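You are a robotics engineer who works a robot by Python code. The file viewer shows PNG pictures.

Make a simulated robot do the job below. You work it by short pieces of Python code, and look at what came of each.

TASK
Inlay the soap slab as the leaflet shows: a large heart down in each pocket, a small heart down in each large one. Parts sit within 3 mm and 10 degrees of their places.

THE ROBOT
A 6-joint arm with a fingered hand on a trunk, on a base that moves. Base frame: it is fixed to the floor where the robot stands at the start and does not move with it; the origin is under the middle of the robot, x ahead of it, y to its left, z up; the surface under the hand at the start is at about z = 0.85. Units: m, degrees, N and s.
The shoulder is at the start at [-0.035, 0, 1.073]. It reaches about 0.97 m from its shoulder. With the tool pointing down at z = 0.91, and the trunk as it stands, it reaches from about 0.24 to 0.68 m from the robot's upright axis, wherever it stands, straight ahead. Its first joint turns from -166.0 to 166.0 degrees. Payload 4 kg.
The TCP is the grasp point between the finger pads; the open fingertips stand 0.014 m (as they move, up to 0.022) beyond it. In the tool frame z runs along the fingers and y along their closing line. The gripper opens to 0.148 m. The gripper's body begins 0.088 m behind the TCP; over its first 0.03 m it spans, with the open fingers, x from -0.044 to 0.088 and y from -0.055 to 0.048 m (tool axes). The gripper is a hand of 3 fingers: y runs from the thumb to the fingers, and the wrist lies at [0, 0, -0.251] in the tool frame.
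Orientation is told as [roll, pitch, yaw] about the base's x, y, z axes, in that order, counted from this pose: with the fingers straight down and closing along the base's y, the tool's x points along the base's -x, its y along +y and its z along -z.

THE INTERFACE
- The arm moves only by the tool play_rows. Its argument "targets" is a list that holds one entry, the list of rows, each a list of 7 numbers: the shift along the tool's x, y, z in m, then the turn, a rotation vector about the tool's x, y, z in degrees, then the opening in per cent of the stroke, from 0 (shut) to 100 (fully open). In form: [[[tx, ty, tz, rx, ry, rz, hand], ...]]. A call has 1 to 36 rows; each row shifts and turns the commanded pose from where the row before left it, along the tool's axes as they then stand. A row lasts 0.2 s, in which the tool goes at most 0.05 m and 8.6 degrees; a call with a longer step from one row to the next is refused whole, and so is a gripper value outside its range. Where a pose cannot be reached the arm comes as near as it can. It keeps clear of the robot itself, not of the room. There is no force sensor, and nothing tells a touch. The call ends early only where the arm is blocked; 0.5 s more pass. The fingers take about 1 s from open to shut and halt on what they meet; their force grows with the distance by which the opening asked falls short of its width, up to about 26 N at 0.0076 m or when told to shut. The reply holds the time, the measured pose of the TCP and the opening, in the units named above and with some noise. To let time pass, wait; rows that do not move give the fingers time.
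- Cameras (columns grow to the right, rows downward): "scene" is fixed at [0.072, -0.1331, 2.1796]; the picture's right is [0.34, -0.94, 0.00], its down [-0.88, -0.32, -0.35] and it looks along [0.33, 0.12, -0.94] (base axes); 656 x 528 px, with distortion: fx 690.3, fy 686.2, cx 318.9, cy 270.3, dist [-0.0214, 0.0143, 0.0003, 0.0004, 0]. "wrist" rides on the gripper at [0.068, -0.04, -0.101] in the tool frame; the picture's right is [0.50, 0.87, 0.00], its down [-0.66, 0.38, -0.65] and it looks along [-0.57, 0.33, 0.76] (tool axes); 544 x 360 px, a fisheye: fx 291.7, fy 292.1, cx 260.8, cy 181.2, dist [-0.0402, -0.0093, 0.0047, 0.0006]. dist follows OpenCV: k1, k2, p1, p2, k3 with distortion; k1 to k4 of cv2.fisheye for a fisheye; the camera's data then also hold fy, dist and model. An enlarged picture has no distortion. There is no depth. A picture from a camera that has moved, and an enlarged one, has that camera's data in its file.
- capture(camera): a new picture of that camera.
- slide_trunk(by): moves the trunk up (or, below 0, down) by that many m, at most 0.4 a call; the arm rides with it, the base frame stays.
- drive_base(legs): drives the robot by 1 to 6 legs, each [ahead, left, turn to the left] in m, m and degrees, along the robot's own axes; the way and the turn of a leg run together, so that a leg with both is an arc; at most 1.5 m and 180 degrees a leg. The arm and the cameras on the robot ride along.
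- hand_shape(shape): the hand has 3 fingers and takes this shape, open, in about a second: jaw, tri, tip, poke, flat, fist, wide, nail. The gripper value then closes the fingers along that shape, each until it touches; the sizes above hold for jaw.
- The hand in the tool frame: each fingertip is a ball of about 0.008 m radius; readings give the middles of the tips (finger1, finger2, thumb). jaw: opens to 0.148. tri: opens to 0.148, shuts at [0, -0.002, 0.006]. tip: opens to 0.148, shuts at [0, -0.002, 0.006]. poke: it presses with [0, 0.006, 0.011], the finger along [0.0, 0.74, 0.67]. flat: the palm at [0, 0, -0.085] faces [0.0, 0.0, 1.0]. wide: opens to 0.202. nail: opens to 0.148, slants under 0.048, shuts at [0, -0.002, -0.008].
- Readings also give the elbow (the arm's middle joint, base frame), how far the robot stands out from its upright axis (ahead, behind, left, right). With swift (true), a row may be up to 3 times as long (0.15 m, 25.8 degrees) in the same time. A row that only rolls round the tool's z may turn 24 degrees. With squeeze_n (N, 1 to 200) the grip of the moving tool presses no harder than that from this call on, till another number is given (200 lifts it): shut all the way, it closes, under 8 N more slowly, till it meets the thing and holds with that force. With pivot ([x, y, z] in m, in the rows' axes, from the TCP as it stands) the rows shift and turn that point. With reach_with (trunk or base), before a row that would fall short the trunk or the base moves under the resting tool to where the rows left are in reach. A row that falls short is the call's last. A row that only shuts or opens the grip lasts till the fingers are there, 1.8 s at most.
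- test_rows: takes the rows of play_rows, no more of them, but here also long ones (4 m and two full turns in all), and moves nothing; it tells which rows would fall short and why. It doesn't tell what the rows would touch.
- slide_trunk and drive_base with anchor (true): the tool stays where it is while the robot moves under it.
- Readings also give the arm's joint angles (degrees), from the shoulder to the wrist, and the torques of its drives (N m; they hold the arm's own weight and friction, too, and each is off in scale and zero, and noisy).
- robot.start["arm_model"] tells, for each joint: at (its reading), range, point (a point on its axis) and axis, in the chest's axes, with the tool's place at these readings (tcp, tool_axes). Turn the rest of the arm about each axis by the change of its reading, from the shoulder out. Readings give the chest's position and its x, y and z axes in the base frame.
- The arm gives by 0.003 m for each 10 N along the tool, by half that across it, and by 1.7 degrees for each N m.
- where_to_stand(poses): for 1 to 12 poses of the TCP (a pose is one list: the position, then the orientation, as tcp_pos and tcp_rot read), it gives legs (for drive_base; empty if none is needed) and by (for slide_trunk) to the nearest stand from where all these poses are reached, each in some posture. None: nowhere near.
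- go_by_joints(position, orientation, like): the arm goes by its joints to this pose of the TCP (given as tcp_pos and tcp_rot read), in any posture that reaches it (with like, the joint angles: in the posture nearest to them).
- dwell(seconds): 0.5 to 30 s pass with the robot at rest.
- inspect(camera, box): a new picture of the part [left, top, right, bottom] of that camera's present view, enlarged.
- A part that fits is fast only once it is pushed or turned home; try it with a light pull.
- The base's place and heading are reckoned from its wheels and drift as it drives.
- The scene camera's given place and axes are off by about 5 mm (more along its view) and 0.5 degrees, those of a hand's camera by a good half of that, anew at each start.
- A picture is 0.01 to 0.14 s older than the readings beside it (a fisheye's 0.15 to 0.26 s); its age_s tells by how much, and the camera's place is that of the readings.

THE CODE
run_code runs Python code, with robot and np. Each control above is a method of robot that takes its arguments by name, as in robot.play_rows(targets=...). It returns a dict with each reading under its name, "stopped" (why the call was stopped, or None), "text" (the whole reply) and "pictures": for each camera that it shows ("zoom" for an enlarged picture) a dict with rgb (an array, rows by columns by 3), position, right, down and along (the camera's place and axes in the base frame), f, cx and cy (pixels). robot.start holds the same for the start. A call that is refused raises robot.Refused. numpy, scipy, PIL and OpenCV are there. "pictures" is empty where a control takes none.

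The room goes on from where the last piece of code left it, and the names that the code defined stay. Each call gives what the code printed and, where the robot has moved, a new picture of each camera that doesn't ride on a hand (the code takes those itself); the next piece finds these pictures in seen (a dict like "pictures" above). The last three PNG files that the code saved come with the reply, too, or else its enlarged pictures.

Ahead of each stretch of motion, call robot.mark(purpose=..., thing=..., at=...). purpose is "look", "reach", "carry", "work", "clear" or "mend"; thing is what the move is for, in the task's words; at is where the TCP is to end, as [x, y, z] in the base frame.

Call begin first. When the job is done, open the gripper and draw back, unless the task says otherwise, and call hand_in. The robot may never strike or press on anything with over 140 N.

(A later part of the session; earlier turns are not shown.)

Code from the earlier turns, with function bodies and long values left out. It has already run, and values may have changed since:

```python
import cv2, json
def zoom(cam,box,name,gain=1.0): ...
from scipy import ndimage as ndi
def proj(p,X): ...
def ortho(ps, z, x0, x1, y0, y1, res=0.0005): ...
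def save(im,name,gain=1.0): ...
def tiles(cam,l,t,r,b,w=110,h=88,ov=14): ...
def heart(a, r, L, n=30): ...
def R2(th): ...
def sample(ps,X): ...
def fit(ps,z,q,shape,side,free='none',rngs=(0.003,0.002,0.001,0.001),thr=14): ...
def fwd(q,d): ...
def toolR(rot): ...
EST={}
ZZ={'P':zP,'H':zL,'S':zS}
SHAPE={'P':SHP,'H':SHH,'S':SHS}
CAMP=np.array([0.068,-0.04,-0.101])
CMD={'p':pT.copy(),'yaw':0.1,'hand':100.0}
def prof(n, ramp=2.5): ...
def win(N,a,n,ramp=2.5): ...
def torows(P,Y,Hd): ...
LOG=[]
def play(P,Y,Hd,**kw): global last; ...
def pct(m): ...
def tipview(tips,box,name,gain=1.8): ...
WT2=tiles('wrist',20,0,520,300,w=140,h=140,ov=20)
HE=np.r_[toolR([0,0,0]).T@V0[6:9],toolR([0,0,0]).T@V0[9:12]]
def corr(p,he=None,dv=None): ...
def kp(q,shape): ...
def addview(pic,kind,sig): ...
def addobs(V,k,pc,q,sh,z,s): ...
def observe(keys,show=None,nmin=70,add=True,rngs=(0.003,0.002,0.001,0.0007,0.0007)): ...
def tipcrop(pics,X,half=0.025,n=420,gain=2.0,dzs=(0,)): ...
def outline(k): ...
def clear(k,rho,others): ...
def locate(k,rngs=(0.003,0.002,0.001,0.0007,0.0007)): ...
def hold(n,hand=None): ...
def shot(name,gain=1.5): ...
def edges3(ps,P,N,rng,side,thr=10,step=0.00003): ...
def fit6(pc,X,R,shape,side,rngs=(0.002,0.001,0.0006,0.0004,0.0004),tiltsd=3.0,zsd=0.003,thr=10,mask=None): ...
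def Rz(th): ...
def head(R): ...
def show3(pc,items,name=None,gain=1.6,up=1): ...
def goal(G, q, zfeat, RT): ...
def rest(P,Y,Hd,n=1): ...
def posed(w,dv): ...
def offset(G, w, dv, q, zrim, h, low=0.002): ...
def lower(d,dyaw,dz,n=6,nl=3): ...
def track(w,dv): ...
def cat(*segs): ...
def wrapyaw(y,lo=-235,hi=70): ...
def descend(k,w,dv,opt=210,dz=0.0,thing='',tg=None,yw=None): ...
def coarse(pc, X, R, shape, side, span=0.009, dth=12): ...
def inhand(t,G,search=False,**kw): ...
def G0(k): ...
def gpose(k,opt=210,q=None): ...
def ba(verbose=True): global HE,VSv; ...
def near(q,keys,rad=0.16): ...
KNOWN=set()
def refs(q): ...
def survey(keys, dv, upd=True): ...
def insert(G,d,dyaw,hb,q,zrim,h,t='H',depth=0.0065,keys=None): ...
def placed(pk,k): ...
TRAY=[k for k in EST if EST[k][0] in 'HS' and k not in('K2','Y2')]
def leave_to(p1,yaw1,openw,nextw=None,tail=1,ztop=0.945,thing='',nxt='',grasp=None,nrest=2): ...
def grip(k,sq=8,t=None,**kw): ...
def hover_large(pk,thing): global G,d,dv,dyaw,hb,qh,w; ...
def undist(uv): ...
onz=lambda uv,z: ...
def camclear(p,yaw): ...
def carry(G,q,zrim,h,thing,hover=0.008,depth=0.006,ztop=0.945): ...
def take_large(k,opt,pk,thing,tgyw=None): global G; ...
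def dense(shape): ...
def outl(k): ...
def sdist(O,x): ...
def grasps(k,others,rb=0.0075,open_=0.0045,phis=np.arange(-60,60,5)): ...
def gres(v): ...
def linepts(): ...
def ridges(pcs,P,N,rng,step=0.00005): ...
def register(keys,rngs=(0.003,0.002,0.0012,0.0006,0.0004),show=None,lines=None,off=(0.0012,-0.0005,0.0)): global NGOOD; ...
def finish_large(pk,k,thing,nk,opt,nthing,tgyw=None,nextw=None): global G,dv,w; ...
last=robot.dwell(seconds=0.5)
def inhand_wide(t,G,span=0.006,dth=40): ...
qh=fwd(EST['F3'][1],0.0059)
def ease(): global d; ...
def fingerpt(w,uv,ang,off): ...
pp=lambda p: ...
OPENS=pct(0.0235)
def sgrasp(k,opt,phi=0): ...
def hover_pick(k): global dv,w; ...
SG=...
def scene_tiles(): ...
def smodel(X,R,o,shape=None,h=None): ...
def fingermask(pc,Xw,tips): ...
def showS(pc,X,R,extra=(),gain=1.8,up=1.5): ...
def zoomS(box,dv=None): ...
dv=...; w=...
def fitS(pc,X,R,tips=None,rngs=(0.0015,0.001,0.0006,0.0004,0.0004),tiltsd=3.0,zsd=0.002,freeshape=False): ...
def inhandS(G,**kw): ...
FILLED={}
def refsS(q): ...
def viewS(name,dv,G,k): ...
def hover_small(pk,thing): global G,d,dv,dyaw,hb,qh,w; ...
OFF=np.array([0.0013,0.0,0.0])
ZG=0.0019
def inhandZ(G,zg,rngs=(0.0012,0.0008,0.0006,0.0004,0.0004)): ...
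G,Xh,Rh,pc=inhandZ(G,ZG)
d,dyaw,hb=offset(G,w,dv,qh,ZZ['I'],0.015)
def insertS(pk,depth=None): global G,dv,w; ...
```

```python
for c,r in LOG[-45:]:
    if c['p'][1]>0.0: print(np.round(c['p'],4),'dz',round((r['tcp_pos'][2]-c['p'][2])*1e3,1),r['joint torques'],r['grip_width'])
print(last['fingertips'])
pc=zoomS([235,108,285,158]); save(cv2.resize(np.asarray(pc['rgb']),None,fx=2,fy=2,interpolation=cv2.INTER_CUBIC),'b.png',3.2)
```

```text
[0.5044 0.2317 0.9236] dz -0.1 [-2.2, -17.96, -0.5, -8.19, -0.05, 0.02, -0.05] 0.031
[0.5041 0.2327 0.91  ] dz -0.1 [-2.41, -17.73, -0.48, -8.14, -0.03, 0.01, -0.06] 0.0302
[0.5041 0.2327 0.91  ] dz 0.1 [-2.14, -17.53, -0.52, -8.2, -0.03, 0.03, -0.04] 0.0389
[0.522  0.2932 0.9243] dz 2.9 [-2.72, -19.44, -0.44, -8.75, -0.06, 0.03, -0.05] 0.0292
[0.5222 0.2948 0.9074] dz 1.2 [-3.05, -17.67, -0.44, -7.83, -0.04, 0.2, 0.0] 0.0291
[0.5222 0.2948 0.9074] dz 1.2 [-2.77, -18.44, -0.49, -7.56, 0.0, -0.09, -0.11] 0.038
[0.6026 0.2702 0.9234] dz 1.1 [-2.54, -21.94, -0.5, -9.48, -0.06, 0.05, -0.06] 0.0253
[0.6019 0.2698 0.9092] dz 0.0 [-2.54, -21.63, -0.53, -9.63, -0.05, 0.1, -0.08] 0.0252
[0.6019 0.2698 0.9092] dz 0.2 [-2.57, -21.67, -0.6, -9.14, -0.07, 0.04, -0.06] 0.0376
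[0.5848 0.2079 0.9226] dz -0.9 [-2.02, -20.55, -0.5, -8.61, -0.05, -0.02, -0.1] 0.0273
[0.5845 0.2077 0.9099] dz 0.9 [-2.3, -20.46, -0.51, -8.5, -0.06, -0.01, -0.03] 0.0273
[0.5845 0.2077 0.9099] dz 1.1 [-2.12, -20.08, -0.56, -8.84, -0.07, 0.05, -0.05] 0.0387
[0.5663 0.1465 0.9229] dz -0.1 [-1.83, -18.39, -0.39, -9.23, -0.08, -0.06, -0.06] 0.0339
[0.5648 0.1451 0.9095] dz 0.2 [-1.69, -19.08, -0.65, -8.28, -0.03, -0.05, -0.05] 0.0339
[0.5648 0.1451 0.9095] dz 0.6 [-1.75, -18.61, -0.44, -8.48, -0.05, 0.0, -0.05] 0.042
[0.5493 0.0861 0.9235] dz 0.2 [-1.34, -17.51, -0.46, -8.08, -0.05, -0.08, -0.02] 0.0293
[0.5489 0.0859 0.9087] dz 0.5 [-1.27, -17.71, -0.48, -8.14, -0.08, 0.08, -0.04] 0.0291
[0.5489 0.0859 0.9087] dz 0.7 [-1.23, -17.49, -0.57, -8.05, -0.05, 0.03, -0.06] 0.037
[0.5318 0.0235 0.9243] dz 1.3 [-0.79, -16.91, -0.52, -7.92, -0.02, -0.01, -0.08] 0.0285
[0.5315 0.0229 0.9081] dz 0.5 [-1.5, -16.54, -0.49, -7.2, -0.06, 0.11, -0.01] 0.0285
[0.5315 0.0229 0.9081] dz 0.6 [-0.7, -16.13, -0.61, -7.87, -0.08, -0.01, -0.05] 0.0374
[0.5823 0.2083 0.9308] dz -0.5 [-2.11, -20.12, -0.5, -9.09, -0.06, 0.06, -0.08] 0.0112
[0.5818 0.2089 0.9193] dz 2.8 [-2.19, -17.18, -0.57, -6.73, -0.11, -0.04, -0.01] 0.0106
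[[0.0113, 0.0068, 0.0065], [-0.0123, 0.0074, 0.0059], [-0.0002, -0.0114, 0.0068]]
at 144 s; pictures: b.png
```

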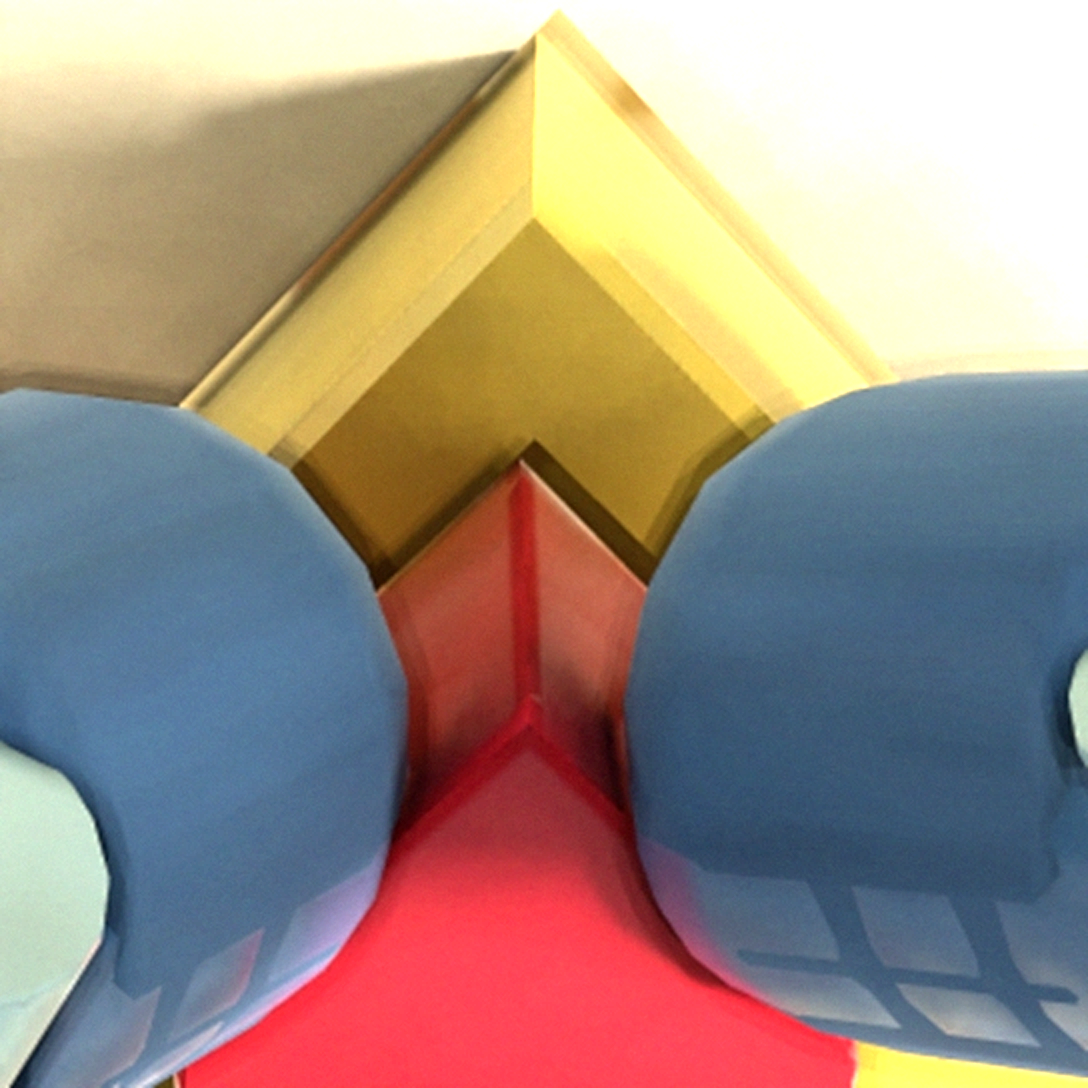

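```python
WT2c=[corr(x) for x in WT2]
for k in('N5','N4'):
    q,sh,e,n,E=fit(WT2c,ZZ['P'],EST[k][1],SHAPE['P'],-1,'scale',rngs=(0.003,0.002,0.001,0.0006)); s=sh[0]/SHAPE['P'][0]; o=WT2c[0]['position']
    X=o+(np.r_[q[:2],ZZ['P']]-o)/s; P,N=heart(*SHAPE['P']); P=np.c_[P@R2(q[2]).T+X[:2],np.full(len(P),X[2])]; N=np.c_[N@R2(q[2]).T,np.zeros(len(P))]
    v=o-P; v/=np.linalg.norm(v,axis=1,keepdims=True); m=(v*N).sum(1)<-0.4
    zs=np.arange(0.002,0.0105,0.00025); C,ok=sample(WT2c,P[m][:,None,:]-zs[None,:,None]*np.array([0,0,1.]))
    rg=np.median(C[...,0]/np.maximum(C[...,1],1),0); print(k,n,[(round(z*1e3,2),round(float(r),2)) for z,r in zip(zs,rg)][12:])
# bottom edges of the large and small hearts on the tray
def bottomz(ps,X,th,shape,zs):
    o=ps[0]['position']; P,N=heart(*shape); P=np.c_[P@R2(th).T+X[:2],np.full(len(P),X[2])]; N=np.c_[N@R2(th).T,np.zeros(len(P))]
    v=o-P; v/=np.linalg.norm(v,axis=1,keepdims=True); m=(v*N).sum(1)>0.4
    C,ok=sample(ps,P[m][:,None,:]-zs[None,:,None]*np.array([0,0,1.])); g=np.linalg.norm(ndi.gaussian_filter1d(C,2,axis=1,order=1),axis=2); return np.round(np.percentile(zs[g.argmax(1)],[25,50,75])*1e3,2),m.sum()
for k in('P2','O1'):
    if k=='O1': continue
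    q,sh,e,n,E=fit(WT2c,ZZ['H'],EST[k][1],SHAPE['H'],-1,'scale',rngs=(0.003,0.002,0.001,0.0006),thr=10); s=sh[0]/SHAPE['H'][0]; o=WT2c[0]['position']
    X=o+(np.r_[fwd(q,-0.0059*s)[:2],ZZ['H']]-o)/s; print(k,n,bottomz(WT2c,X,q[2],(0.011,0.01177,0.03015),np.arange(0.012,0.022,0.00005)))
LT_=[corr(x,dv=dv) for x in tiles('wrist',10,60,200,200,w=90,h=90,ov=15)]
for k in('iF4','iF3'):
    q=EST[k][1]; print(k,bottomz(LT_,np.r_[fwd(q,-0.0059)[:2],ZZ['I']],q[2],(0.011,0.01177,0.03015),np.arange(0.006,0.016,0.00005)))
    P,N=heart(*SHAPE['I']); P=np.c_[P@R2(q[2]).T+q[:2],np.full(len(P),ZZ['I'])]; N=np.c_[N@R2(q[2]).T,np.zeros(len(P))]
a=ortho(LT_,ZZ['I'],0.52,0.60,0.05,0.17,0.00012); save(a,'a.png',2.2)
```

```text
N5 90 [(np.float64(5.0), 1.19), (np.float64(5.25), 1.19), (np.float64(5.5), 1.19), (np.float64(5.75), 1.19), (np.float64(6.0), 1.19), (np.float64(6.25), 1.2), (np.float64(6.5), 1.2), (np.float64(6.75), 1.21), (np.float64(7.0), 1.22), (np.float64(7.25), 1.23), (np.float64(7.5), 1.26), (np.float64(7.75), 1.29), (np.float64(8.0), 1.35), (np.float64(8.25), 1.41), (np.float64(8.5), 1.45), (np.float64(8.75), 1.47), (np.float64(9.0), 1.49), (np.float64(9.25), 1.48), (np.float64(9.5), 1.48), (np.float64(9.75), 1.47), (np.float64(10.0), 1.47), (np.float64(10.25), 1.46)]
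N4 90 [(np.float64(5.0), 1.17), (np.float64(5.25), 1.17), (np.float64(5.5), 1.17), (np.float64(5.75), 1.17), (np.float64(6.0), 1.16), (np.float64(6.25), 1.17), (np.float64(6.5), 1.17), (np.float64(6.75), 1.17), (np.float64(7.0), 1.17), (np.float64(7.25), 1.19), (np.float64(7.5), 1.22), (np.float64(7.75), 1.27), (np.float64(8.0), 1.35), (np.float64(8.25), 1.44), (np.float64(8.5), 1.48), (np.float64(8.75), 1.49), (np.float64(9.0), 1.49), (np.float64(9.25), 1.49), (np.float64(9.5), 1.48), (np.float64(9.75), 1.47), (np.float64(10.0), 1.46), (np.float64(10.25), 1.46)]
P2 90 (array([13.17, 13.5 , 17.45]), np.int64(3))
iF4 (array([10.65, 10.7 , 11.05]), np.int64(32))
iF3 (array([12.  , 12.15, 12.25]), np.int64(17))
at 144 s; pictures: a.png
```

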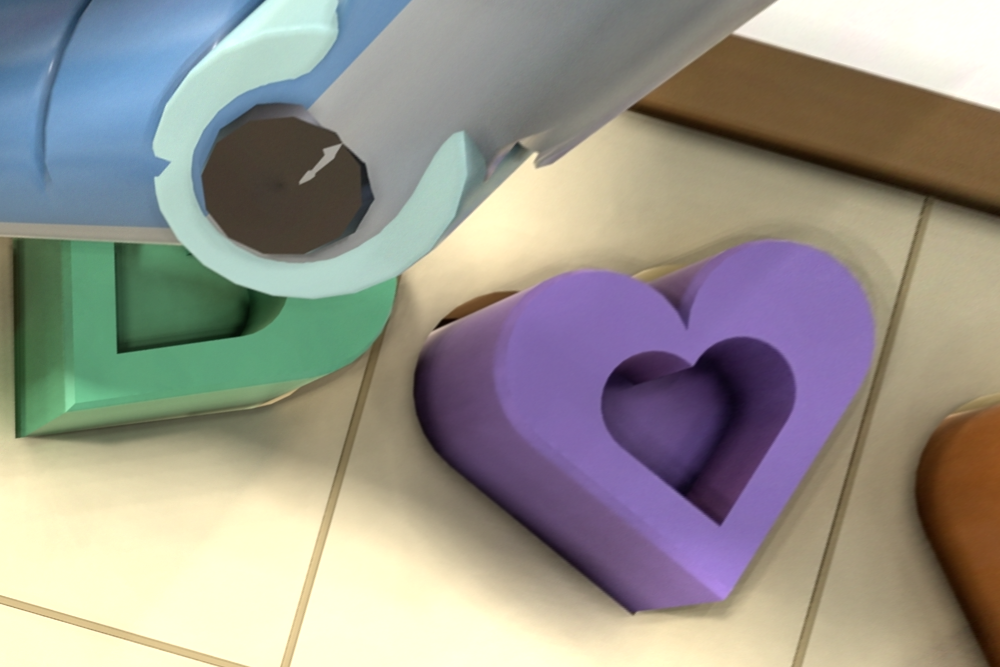

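```python
_m=np.zeros((1088,1088),np.uint8)
for poly in([(0,240),(95,212),(235,232),(320,280),(380,360),(420,460),(420,560),(395,640),(350,700),(240,780),(35,885),(0,900)],[(1088,195),(880,195),(790,215),(680,280),(630,370),(610,490),(615,600),(660,690),(760,750),(1088,800)]):
    cv2.fillPoly(_m,[np.array(poly,np.int32)],255)
_m=cv2.dilate(_m,cv2.getStructuringElement(cv2.MORPH_ELLIPSE,(29,29)))
_m2=_m.copy(); cv2.fillPoly(_m2,[np.array([(335,900),(395,852),(510,830),(605,845),(690,905),(690,1088),(335,1088)],np.int32)],255)
FM={'on':_m2}
def fingermask(pc,Xw,tips):
    if tips is None: return np.zeros(len(Xw),bool)
    u=np.round(proj(pc,Xw)*2+0.5).astype(int).clip(0,1087); return FM['on'][u[:,1],u[:,0]]>0
HS_=0.0146
robot.mark(purpose='mend',thing='small red heart',at=[float(CMD['p'][0]+0.0006),float(CMD['p'][1]+0.0006),float(CMD['p'][2])])
s=win(3,0,3,1.5); sl=np.array([0,0,0.4,1.0])
P=CMD['p']+s[:,None]*[0,0,0.0042]+sl[:,None]*[0.0005,0.0005,0]
play(*rest(P,CMD['yaw']+1.0*sl,np.zeros(4),n=2)); print(last['joint torques'])
dv,w,Z=register(refsS(qh)); track(w,dv)
for ts in(3.0,0.3,0.05):
    G_,Xh,Rh,pc=inhandS(G,rngs=(0.001,0.0006,0.0004,0.0004),tiltsd=ts,zsd=0.0002); offset(G_,w,dv,qh,ZZ['I'],0.015)
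save(showS(pc,Xh,Rh,up=2.2,gain=2.2),'b.png'); viewS('a.png',dv,G_,'iF2')
```

```text
t 145.6 rows 5 stopped None cmd [0.5823 0.2094 0.9235] -45.1 tcp [0.5827, 0.2087, 0.9262] [0.0, 0.2, -45.0] grip 0.0105
[-1.72, -19.42, -0.58, -9.27, -0.06, 0.12, -0.1]
reg dv [-0.93 -0.5  -0.42] [ 0.12  0.08 -0.08] {'iF1': (52, 0.02), 'iF2': (11, 0.24), 'iF3': (71, 0.06), 'iF4': (120, 0.02), 'lines': (72, 0.03)}
true-cmd [0.2  0.58 1.02] 0.12 rp [-0.02  0.21]
inhand [-4.11  3.39  1.67] head 164.45 tilt [ 2.73 -1.58] z 0.9233 err 0.022 [31, 26, 15]
offset [ 1.04 -1.99] turn 0.34 bottom over rim 1.67 tilt [ 2.8 -1.7]
inhand [-3.73  3.23  1.53] head 163.78 tilt [ 0.05 -0.06] z 0.9234 err 0.031 [33, 25, 10]
offset [ 0.81 -1.82] turn 1.01 bottom over rim 1.79 tilt [ 0.1 -0.2]
inhand [-3.72  3.24  1.54] head 163.76 tilt [ 0. -0.] z 0.9234 err 0.029 [34, 25, 12]
offset [ 0.8  -1.81] turn 1.03 bottom over rim 1.78 tilt [ 0.1 -0.1]
at 146 s; pictures: scene, b.png, a.png
```

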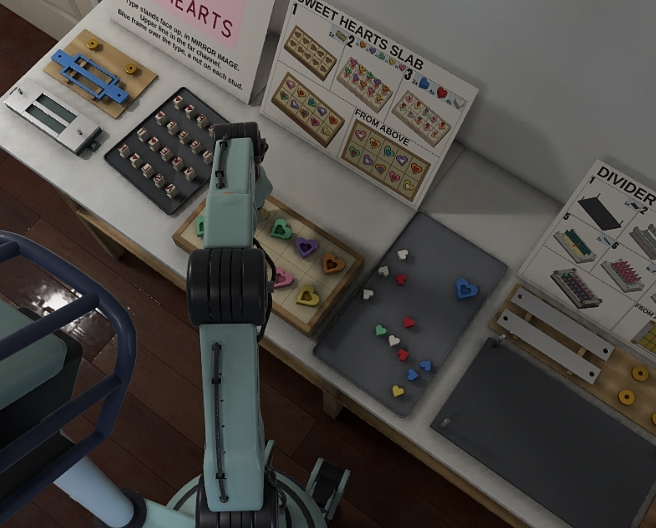

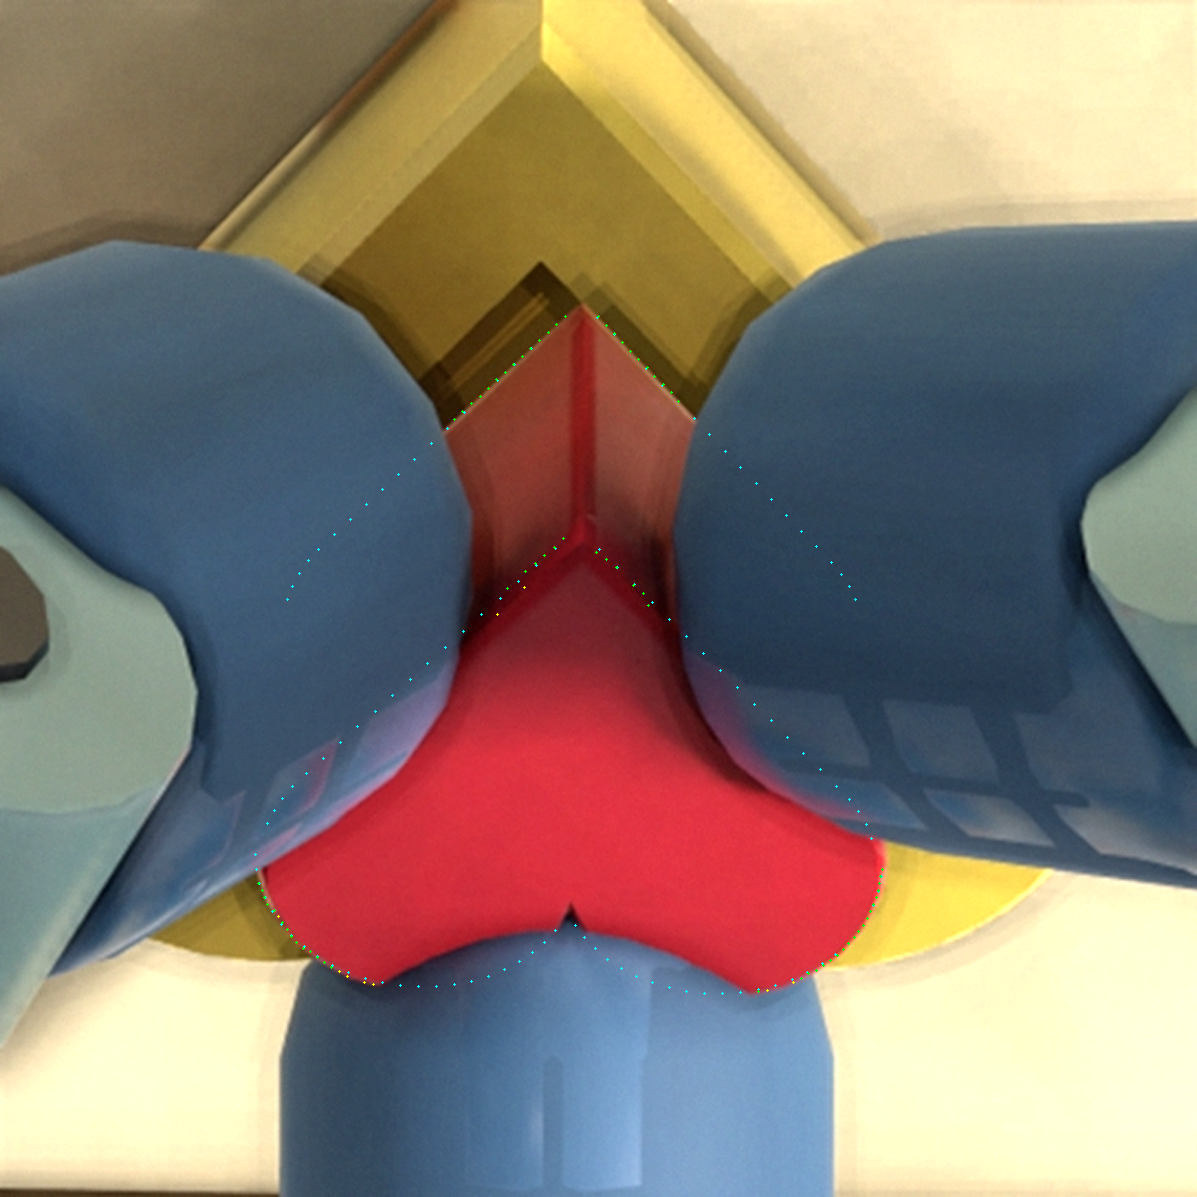

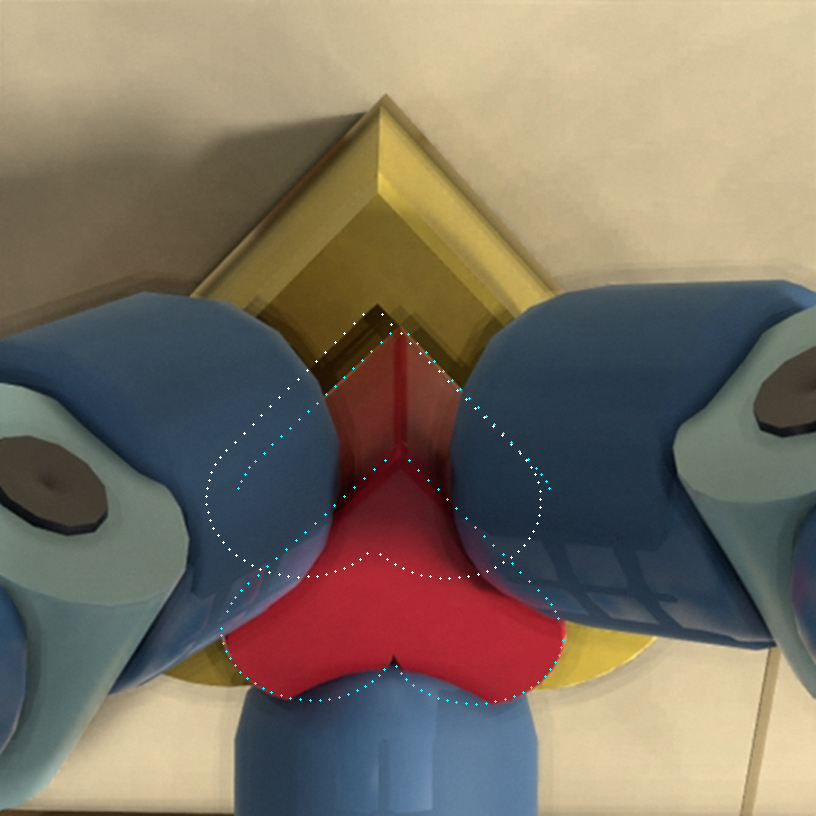

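```python
def inhandZ(G,zg,rngs=(0.0012,0.0008,0.0006,0.0004,0.0004),tiltsd=0.25):
    o=CAMP+HE[:3]; X0=o+(G[0]-o)*(zg-o[2])/(G[0][2]-o[2])
    return inhandS((X0,G[1]),rngs=rngs,zsd=0.00005,tiltsd=tiltsd)
ZG=0.0016
G=G_
s=win(3,0,3,1.5); P=CMD['p']+s[:,None]*[0.0005,-0.0017,-0.0012]
play(*rest(P,CMD['yaw']+0.7*s,np.zeros(4),n=2)); print(last['joint torques'])
dv,w,Z=register(refsS(qh)); track(w,dv)
G,Xh,Rh,pc=inhandZ(G,ZG); d,dyaw,hb=offset(G,w,dv,qh,ZZ['I'],0.015)
viewS('a.png',dv,G,'iF2')
```

```text
t 146.6 rows 5 stopped None cmd [0.5828 0.2077 0.9223] -44.4 tcp [0.5842, 0.2077, 0.9235] [-0.1, 0.1, -44.4] grip 0.0106
[-2.15, -19.83, -0.6, -8.9, -0.05, 0.04, -0.04]
reg dv [-0.8  -0.65 -0.23] [ 0.14 -0.02  0.02] {'iF1': (53, 0.02), 'iF2': (10, 0.21), 'iF3': (69, 0.05), 'iF4': (120, 0.02), 'lines': (72, 0.02)}
true-cmd [0.38 0.76 0.65] 0.0 rp [-0.03  0.17]
inhand [-3.74  3.24  1.59] head 164.38 tilt [ 0.06 -0.02] z 0.9216 err 0.033 [28, 25, 10]
offset [ 0.1  -0.32] turn 0.31 bottom over rim 0.16 tilt [ 0.  -0.2]
at 147 s; pictures: scene, a.png
```

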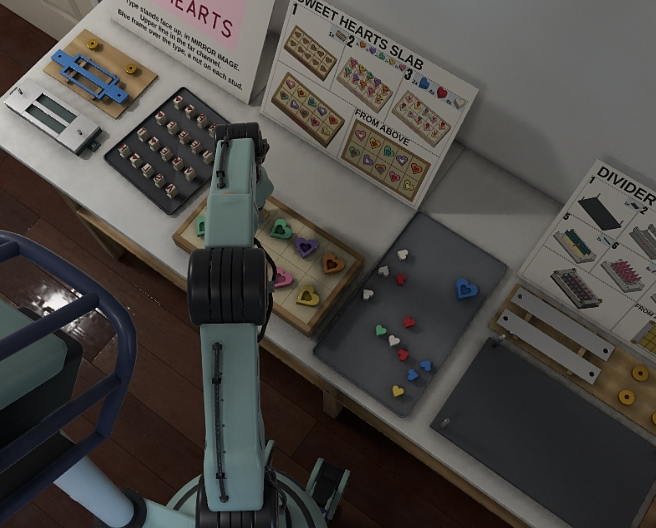

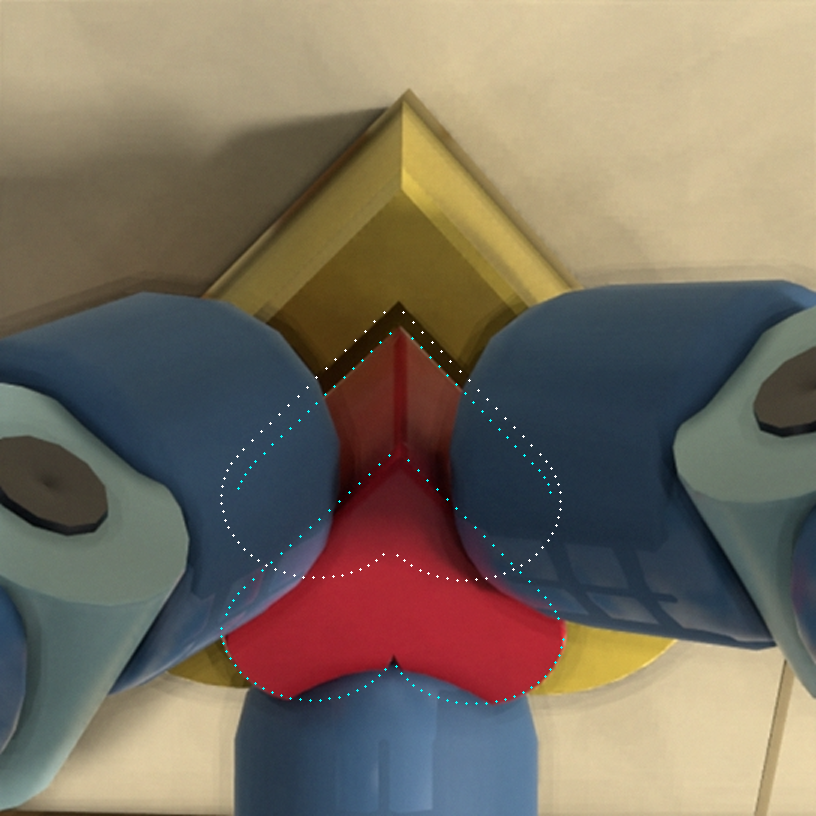

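```python
def pushS(pk,d,dyaw,dz):
    global G,dv,w
    t0=np.array(last['joint torques'])
    play(*rest(*lower(d,dyaw,dz,n=3,nl=2),n=2)); dt=np.array(last['joint torques'])-t0
    G2,Xh,Rh,pc=inhandZ(G,ZG); dv,w,Z=register(refsS(qh)); track(w,dv)
    d2,dy2,hb2=offset(G2,w,dv,qh,ZZ['I'],0.015)
    ok=np.linalg.norm(G2[0]-G[0])<0.0008 and hb2<-0.0024
    print('torque change',np.round(dt[[1,3]],2),'OK' if ok else 'CHECK'); G=G2; viewS('a.png',dv,G,'i'+pk); return ok
ok=pushS('F2',np.array([-0.0001,-0.0002,0]),0.2,0.004)
```

```text
t 147.7 rows 5 stopped None cmd [0.5827 0.2075 0.9183] -44.2 tcp [0.5832, 0.2063, 0.9193] [-0.1, 0.1, -44.4] grip 0.0106
inhand [-3.9   3.27  1.61] head 163.44 tilt [-0.02 -0.04] z 0.9182 err 0.041 [34, 18, 11]
reg dv [-0.49 -0.94 -0.68] [ 0.03 -0.1  -0.08] {'iF1': (47, 0.02), 'iF2': (12, 0.15), 'iF3': (59, 0.04), 'iF4': (120, 0.01), 'lines': (71, 0.03)}
true-cmd [0.98 0.07 0.84] -0.2 rp [0.01 0.11]
offset [-0.59  0.64] turn 1.35 bottom over rim -3.66 tilt [-0.1 -0.1]
torque change [-0.09  0.03] OK
at 148 s; pictures: scene, a.png
```

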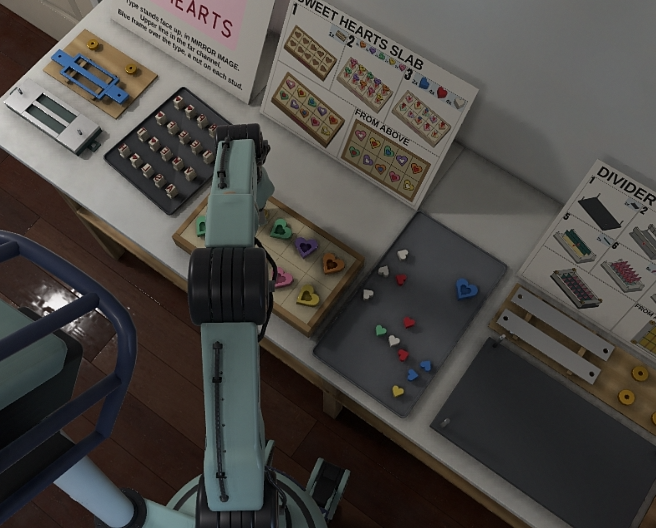

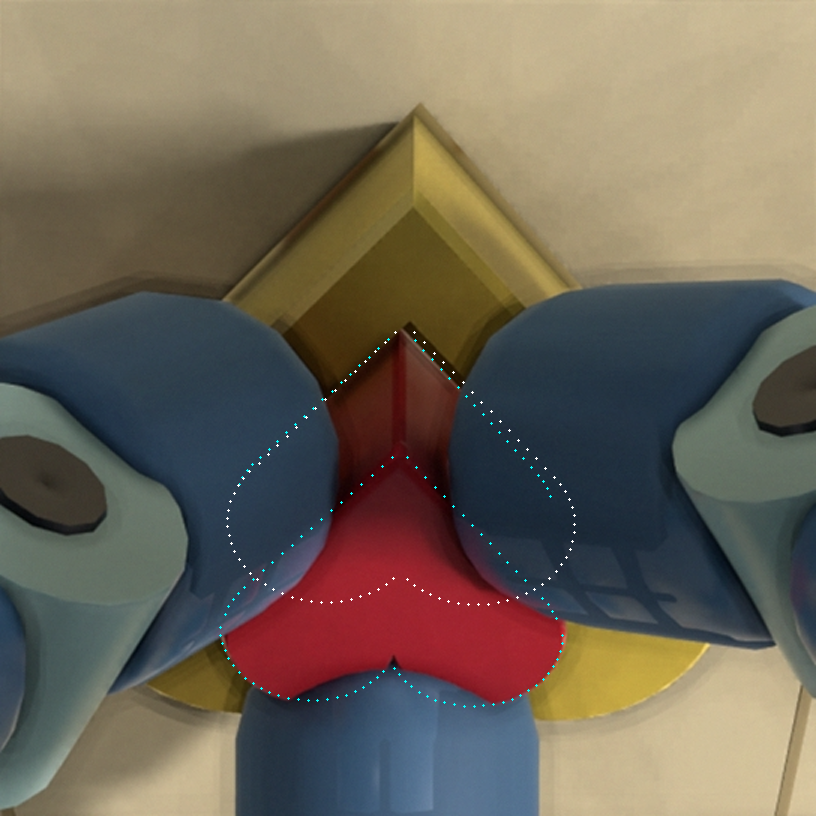

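```python
GZS=0.0006
def sgrasp(k,opt,phi=0):
    g=grasps(k,[j for j in TRAY],phis=[phi],open_=0.004)[0]
    return np.r_[g[1],ZZ['S']+GZS],wrapyaw(np.degrees(EST[k][1][2])-opt+phi),pct(2*(g[2]+0.0043-0.008))
def next_small(pk,k,thing,nk,opt,nthing,phi=0):
    global SG
    FILLED[pk]=k; TRAY.remove(k)
    SG=sgrasp(nk,opt,phi); print(SG)
    leave_to(SG[0]+[0,0,0.032]-OFF,SG[1],OPENS,nextw=SG[2] if SG[2]>OPENS+2.1 else OPENS,thing=thing,nxt=nthing,grasp=SG[0],nrest=2,ztop=0.95)
    print(last['fingertips']); hover_pick(nk)
next_small('F2','sR2','small red heart','sR3',210,'small red heart')
zoom('scene',[225,190,300,250],'a.png',1.7)
```

```text
sR3 0 c [ 3.2 -0. ] rho 15.3 ang [-24.  12. -12.] clear [(58.3, 'sW4'), (29.5, 'sW4'), (34.8, 'sW4')] res 0.0
(array([ 0.48178047, -0.15575601,  0.87183943]), np.float64(-38.99139018861507), np.float64(15.646281434078752))
t 148.7 rows 1 stopped None cmd [0.5827 0.2075 0.9183] -44.2 tcp [0.5832, 0.2064, 0.9193] [-0.1, 0.1, -44.4] grip 0.0241
[[0.0162, 0.0103, 0.006], [-0.018, 0.0094, 0.0061], [-0.0003, -0.0199, 0.0061]]
t 152.2 rows 17 stopped None cmd [ 0.4805 -0.1558  0.9038] -39.0 tcp [0.4812, -0.1572, 0.9051] [0.0, 0.3, -38.7] grip 0.0239
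[[0.0162, 0.0103, 0.006], [-0.018, 0.0094, 0.0061], [-0.0003, -0.0199, 0.0061]]
reg dv [ 0.28 -1.36 -1.25] [-0.04  0.13 -0.34] {'sR1': (93, 0.06), 'sW3': (56, 0.11), 'sR3': (85, 0.09), 'sg': (108, 0.04), 'sW4': (91, 0.05), 'sB1': (103, 0.05)}
true-cmd [ 1.78 -0.44 -0.1 ] -0.05 rp [-0.03  0.22]
at 152 s; pictures: scene, b.png, a.png
```

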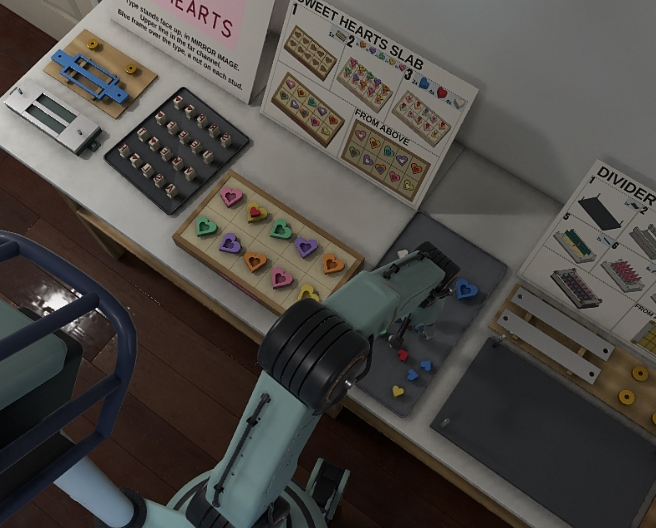

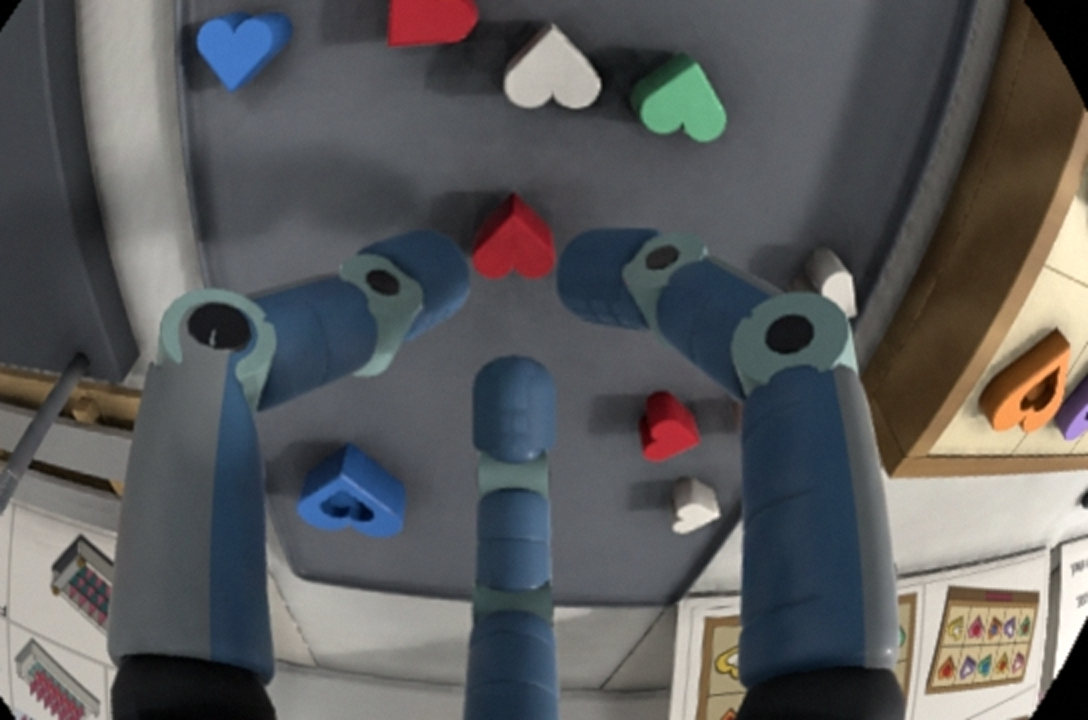

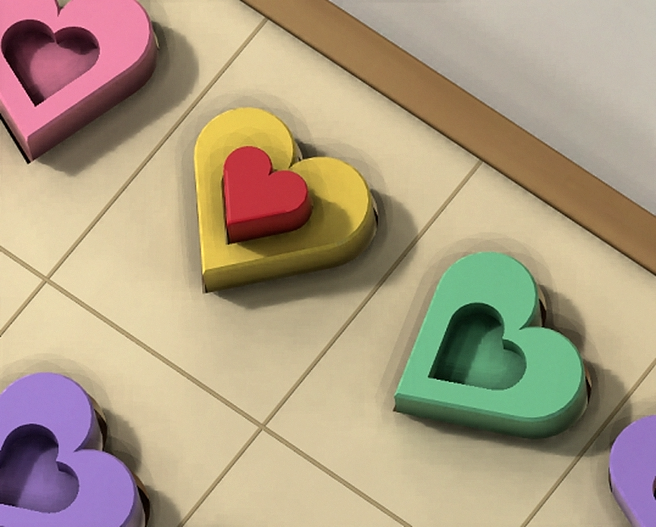

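```python
def take_small(k,thing,phi=0):
    global G,ZG,dv,w
    descend(k,w,dv,thing=thing,tg=SG[0],yw=SG[1])
    r=play(*hold(1,0.0),squeeze_n=8)
    if phi: r=play(*hold(3))
    f=np.array(r['fingertips']); rho=np.hypot(f[:,0],f[:,1]); print('rho',np.round(rho*1e3,1),'z',f[:,2])
    keys=near(EST[k][1],[j for j in TRAY if j!=k],0.13)
    if keys:
        dv,w,Z=register(keys,lines=False,rngs=(0.002,0.002,0.0012,0.0008,0.0006)); track(w,dv)
    zg=posed(w,dv)[0][2]-ZZ['S'] if keys and NGOOD>100 else GZS
    ZG=float(np.clip(zg,GZS-0.0012,GZS+0.0012)); print('zg',round(zg*1e3,2))
    RT=toolR([0,0,CMD['yaw']]); q=EST[k][1]; th=q[2]+np.radians(phi)
    G=(RT.T@(Rz(th)@np.array([-0.0036,0,0]))+[0.0002,0.0005,ZG],RT.T@Rz(th))
    G,Xh,Rh,pc=inhandZ(G,ZG,rngs=(0.002,0.0015,0.001,0.0006,0.0004,0.0004))
    save(showS(pc,Xh,Rh,up=1.5,gain=2.0),'b.png')
    return rho.max()<0.0175 and rho.mean()>0.0115
def hover_small(pk,thing):
    global G,qh,d,dyaw,hb,dv,w
    qh=EST['i'+pk][1]
    carry(G,qh,ZZ['I'],0.015,thing,hover=0.007,depth=0.004,ztop=0.948)
    measureS(pk)
def measureS(pk):
    global G,d,dyaw,hb,dv,w
    G,Xh,Rh,pc=inhandZ(G,ZG); save(showS(pc,Xh,Rh,up=1.5,gain=2.0),'c.png'); dv,w,Z=register(refsS(qh)); track(w,dv)
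    d,dyaw,hb=offset(G,w,dv,qh,ZZ['I'],0.015)
    viewS('a.png',dv,G,'i'+pk)
def ease():
    global d
    e=np.array(last['tcp_pos'])[:2]-CMD['p'][:2]; d=d.copy(); d[:2]+=np.array([0.5,0.15])*(e-[0.0007,-0.0012]); print('shift',np.round(d*1e3,2))
if take_small('sR3','small red heart'): hover_small('N1','small red heart')
```

```text
descend [ -0.5   0.4 -31.9] 0.05
t 153.6 rows 5 stopped None cmd [ 0.48   -0.1553  0.8719] -38.9 tcp [0.481, -0.1572, 0.8732] [0.0, 0.3, -38.7] grip 0.0239
t 154.8 rows 1 stopped None cmd [ 0.48   -0.1553  0.8719] -38.9 tcp [0.4811, -0.1573, 0.8731] [0.0, 0.3, -38.7] grip 0.0129
rho [12.7 14.2 12.2] z [0.0044 0.0047 0.0052]
reg dv [ 0.62 -0.29 -0.95] [0.07 0.04 0.  ] {'sW2': (1, 0.38), 'sR1': (79, 0.11), 'sW3': (84, 0.11), 'sg': (105, 0.04), 'sW4': (94, 0.04), 'sB1': (97, 0.04)}
true-cmd [ 1.72 -1.46  0.49] 0.2 rp [0.01 0.25]
zg 1.19
inhand [-4.    2.98  1.18] head 171.29 tilt [ 0.1  -0.02] z 0.8722 err 0.039 [37, 24, 18]
t 159.1 rows 21 stopped None cmd [0.5185 0.2947 0.9294] -45.8 tcp [0.5197, 0.2943, 0.93] [-0.1, 0.0, -45.8] grip 0.0128
inhand [-4.85  3.37  1.19] head 164.83 tilt [-0.02 -0.01] z 0.9284 err 0.021 [43, 12, 14]
reg dv [-0.87 -0.39 -0.21] [-0.01  0.04  0.05] {'iF1': (8, 0.23), 'iN1': (24, 0.02), 'iN2': (64, 0.02), 'iN3': (120, 0.03), 'lines': (33, 0.02)}
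true-cmd [-0.13  0.87 -0.03] 0.04 rp [-0.08  0.09]
offset [ 0.57 -0.52] turn -0.63 bottom over rim 6.95 tilt [ 0. -0.]
at 159 s; pictures: scene, b.png, c.png, a.png
```

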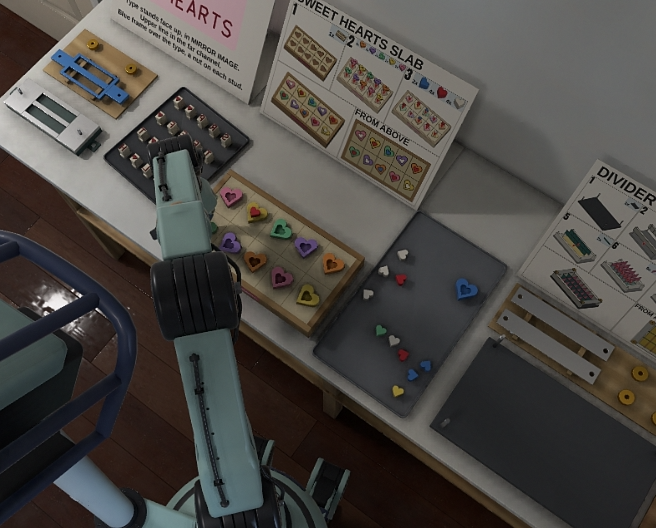

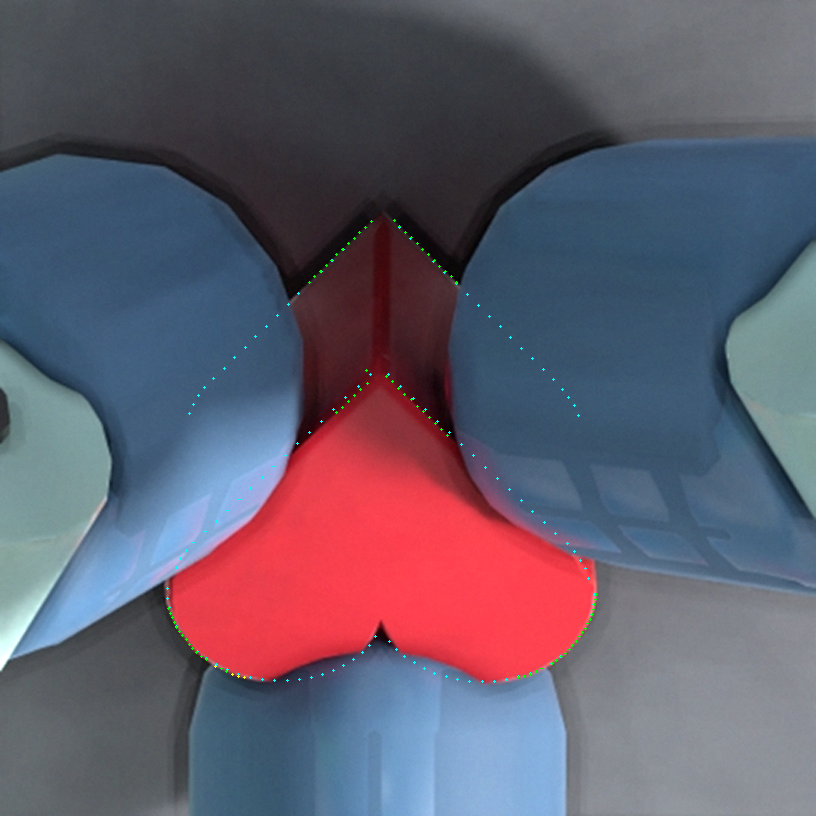

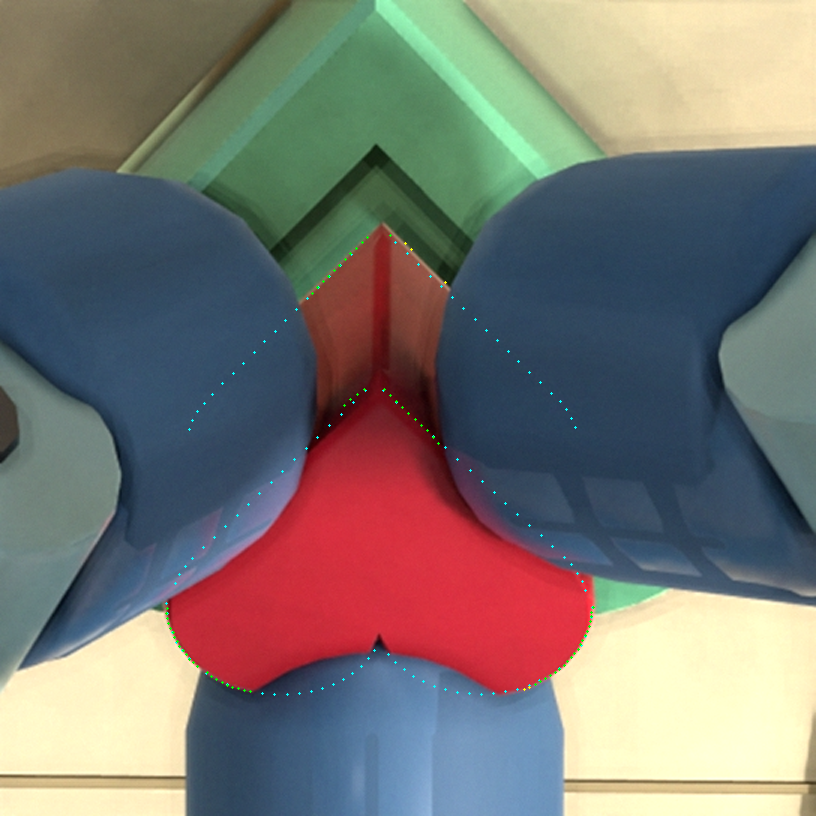

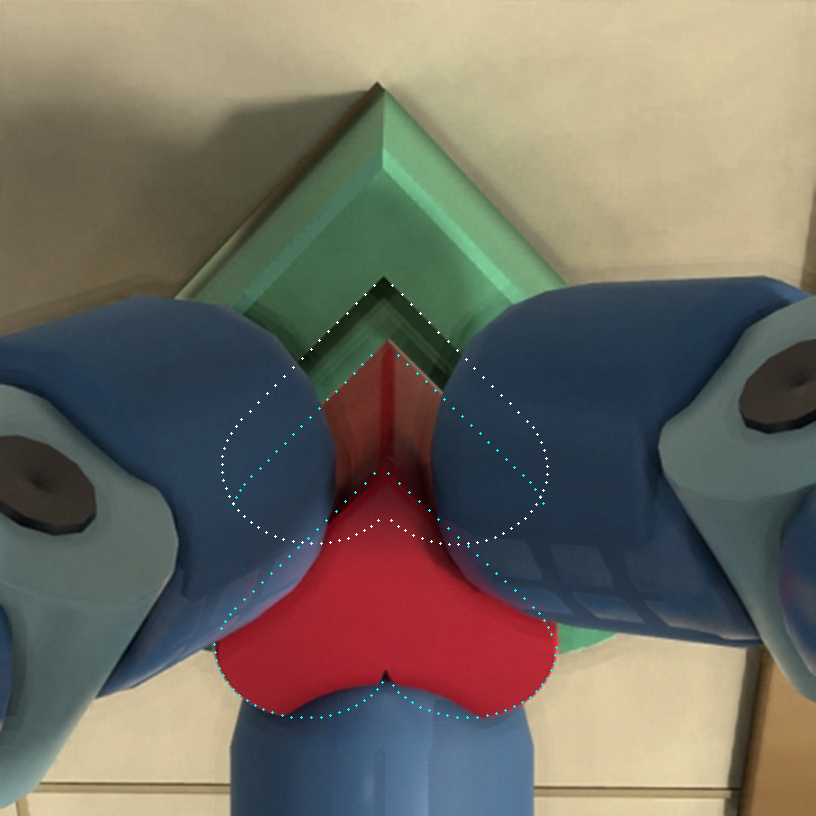

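```python
_zs=zoomS
def zoomS(box,dv=None):
    pc=_zs(box,dv); im=cv2.GaussianBlur(np.asarray(pc['rgb']).astype(np.float32)*1.3,(0,0),1.2); pc['gr']=(np.gradient(im,axis=1),np.gradient(im,axis=0)); return pc
print(last['fingertips'])
for ts in(3.0,0.5,0.1):
    for rep in range(2):
        G_,Xh,Rh,pc=inhandS(G,rngs=(0.0008,0.0006,0.0004,0.0004),tiltsd=ts,zsd=0.003)
    offset(G_,w,dv,qh,ZZ['I'],0.015)
save(showS(pc,Xh,Rh,up=2.2,gain=2.0),'c.png')
```

```text
[[0.0112, 0.0059, 0.0044], [-0.0124, 0.0073, 0.0053], [0.0001, -0.0122, 0.0052]]
inhand [-4.48  3.14  0.6 ] head 163.47 tilt [ 1.51 -0.32] z 0.929 err 0.021 [32, 21, 18]
inhand [-4.51  3.16  0.66] head 163.51 tilt [ 1.55 -0.37] z 0.9289 err 0.02 [31, 21, 17]
offset [ 1.3  -0.74] turn 0.69 bottom over rim 7.49 tilt [ 1.6 -0.4]
inhand [-4.28  3.01  0.45] head 163.61 tilt [ 0.15 -0.13] z 0.9291 err 0.036 [37, 20, 9]
inhand [-4.29  3.    0.46] head 163.6 tilt [ 0.16 -0.15] z 0.9291 err 0.036 [35, 20, 10]
offset [ 1.25 -0.73] turn 0.61 bottom over rim 7.68 tilt [ 0.2 -0.1]
inhand [-4.26  2.99  0.44] head 163.46 tilt [ 0.01 -0.  ] z 0.9291 err 0.033 [33, 20, 9]
inhand [-4.24  2.97  0.4 ] head 163.45 tilt [ 0.01 -0.  ] z 0.9292 err 0.038 [31, 20, 9]
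offset [ 1.27 -0.72] turn 0.75 bottom over rim 7.74 tilt [0. 0.]
at 159 s; pictures: c.png
```

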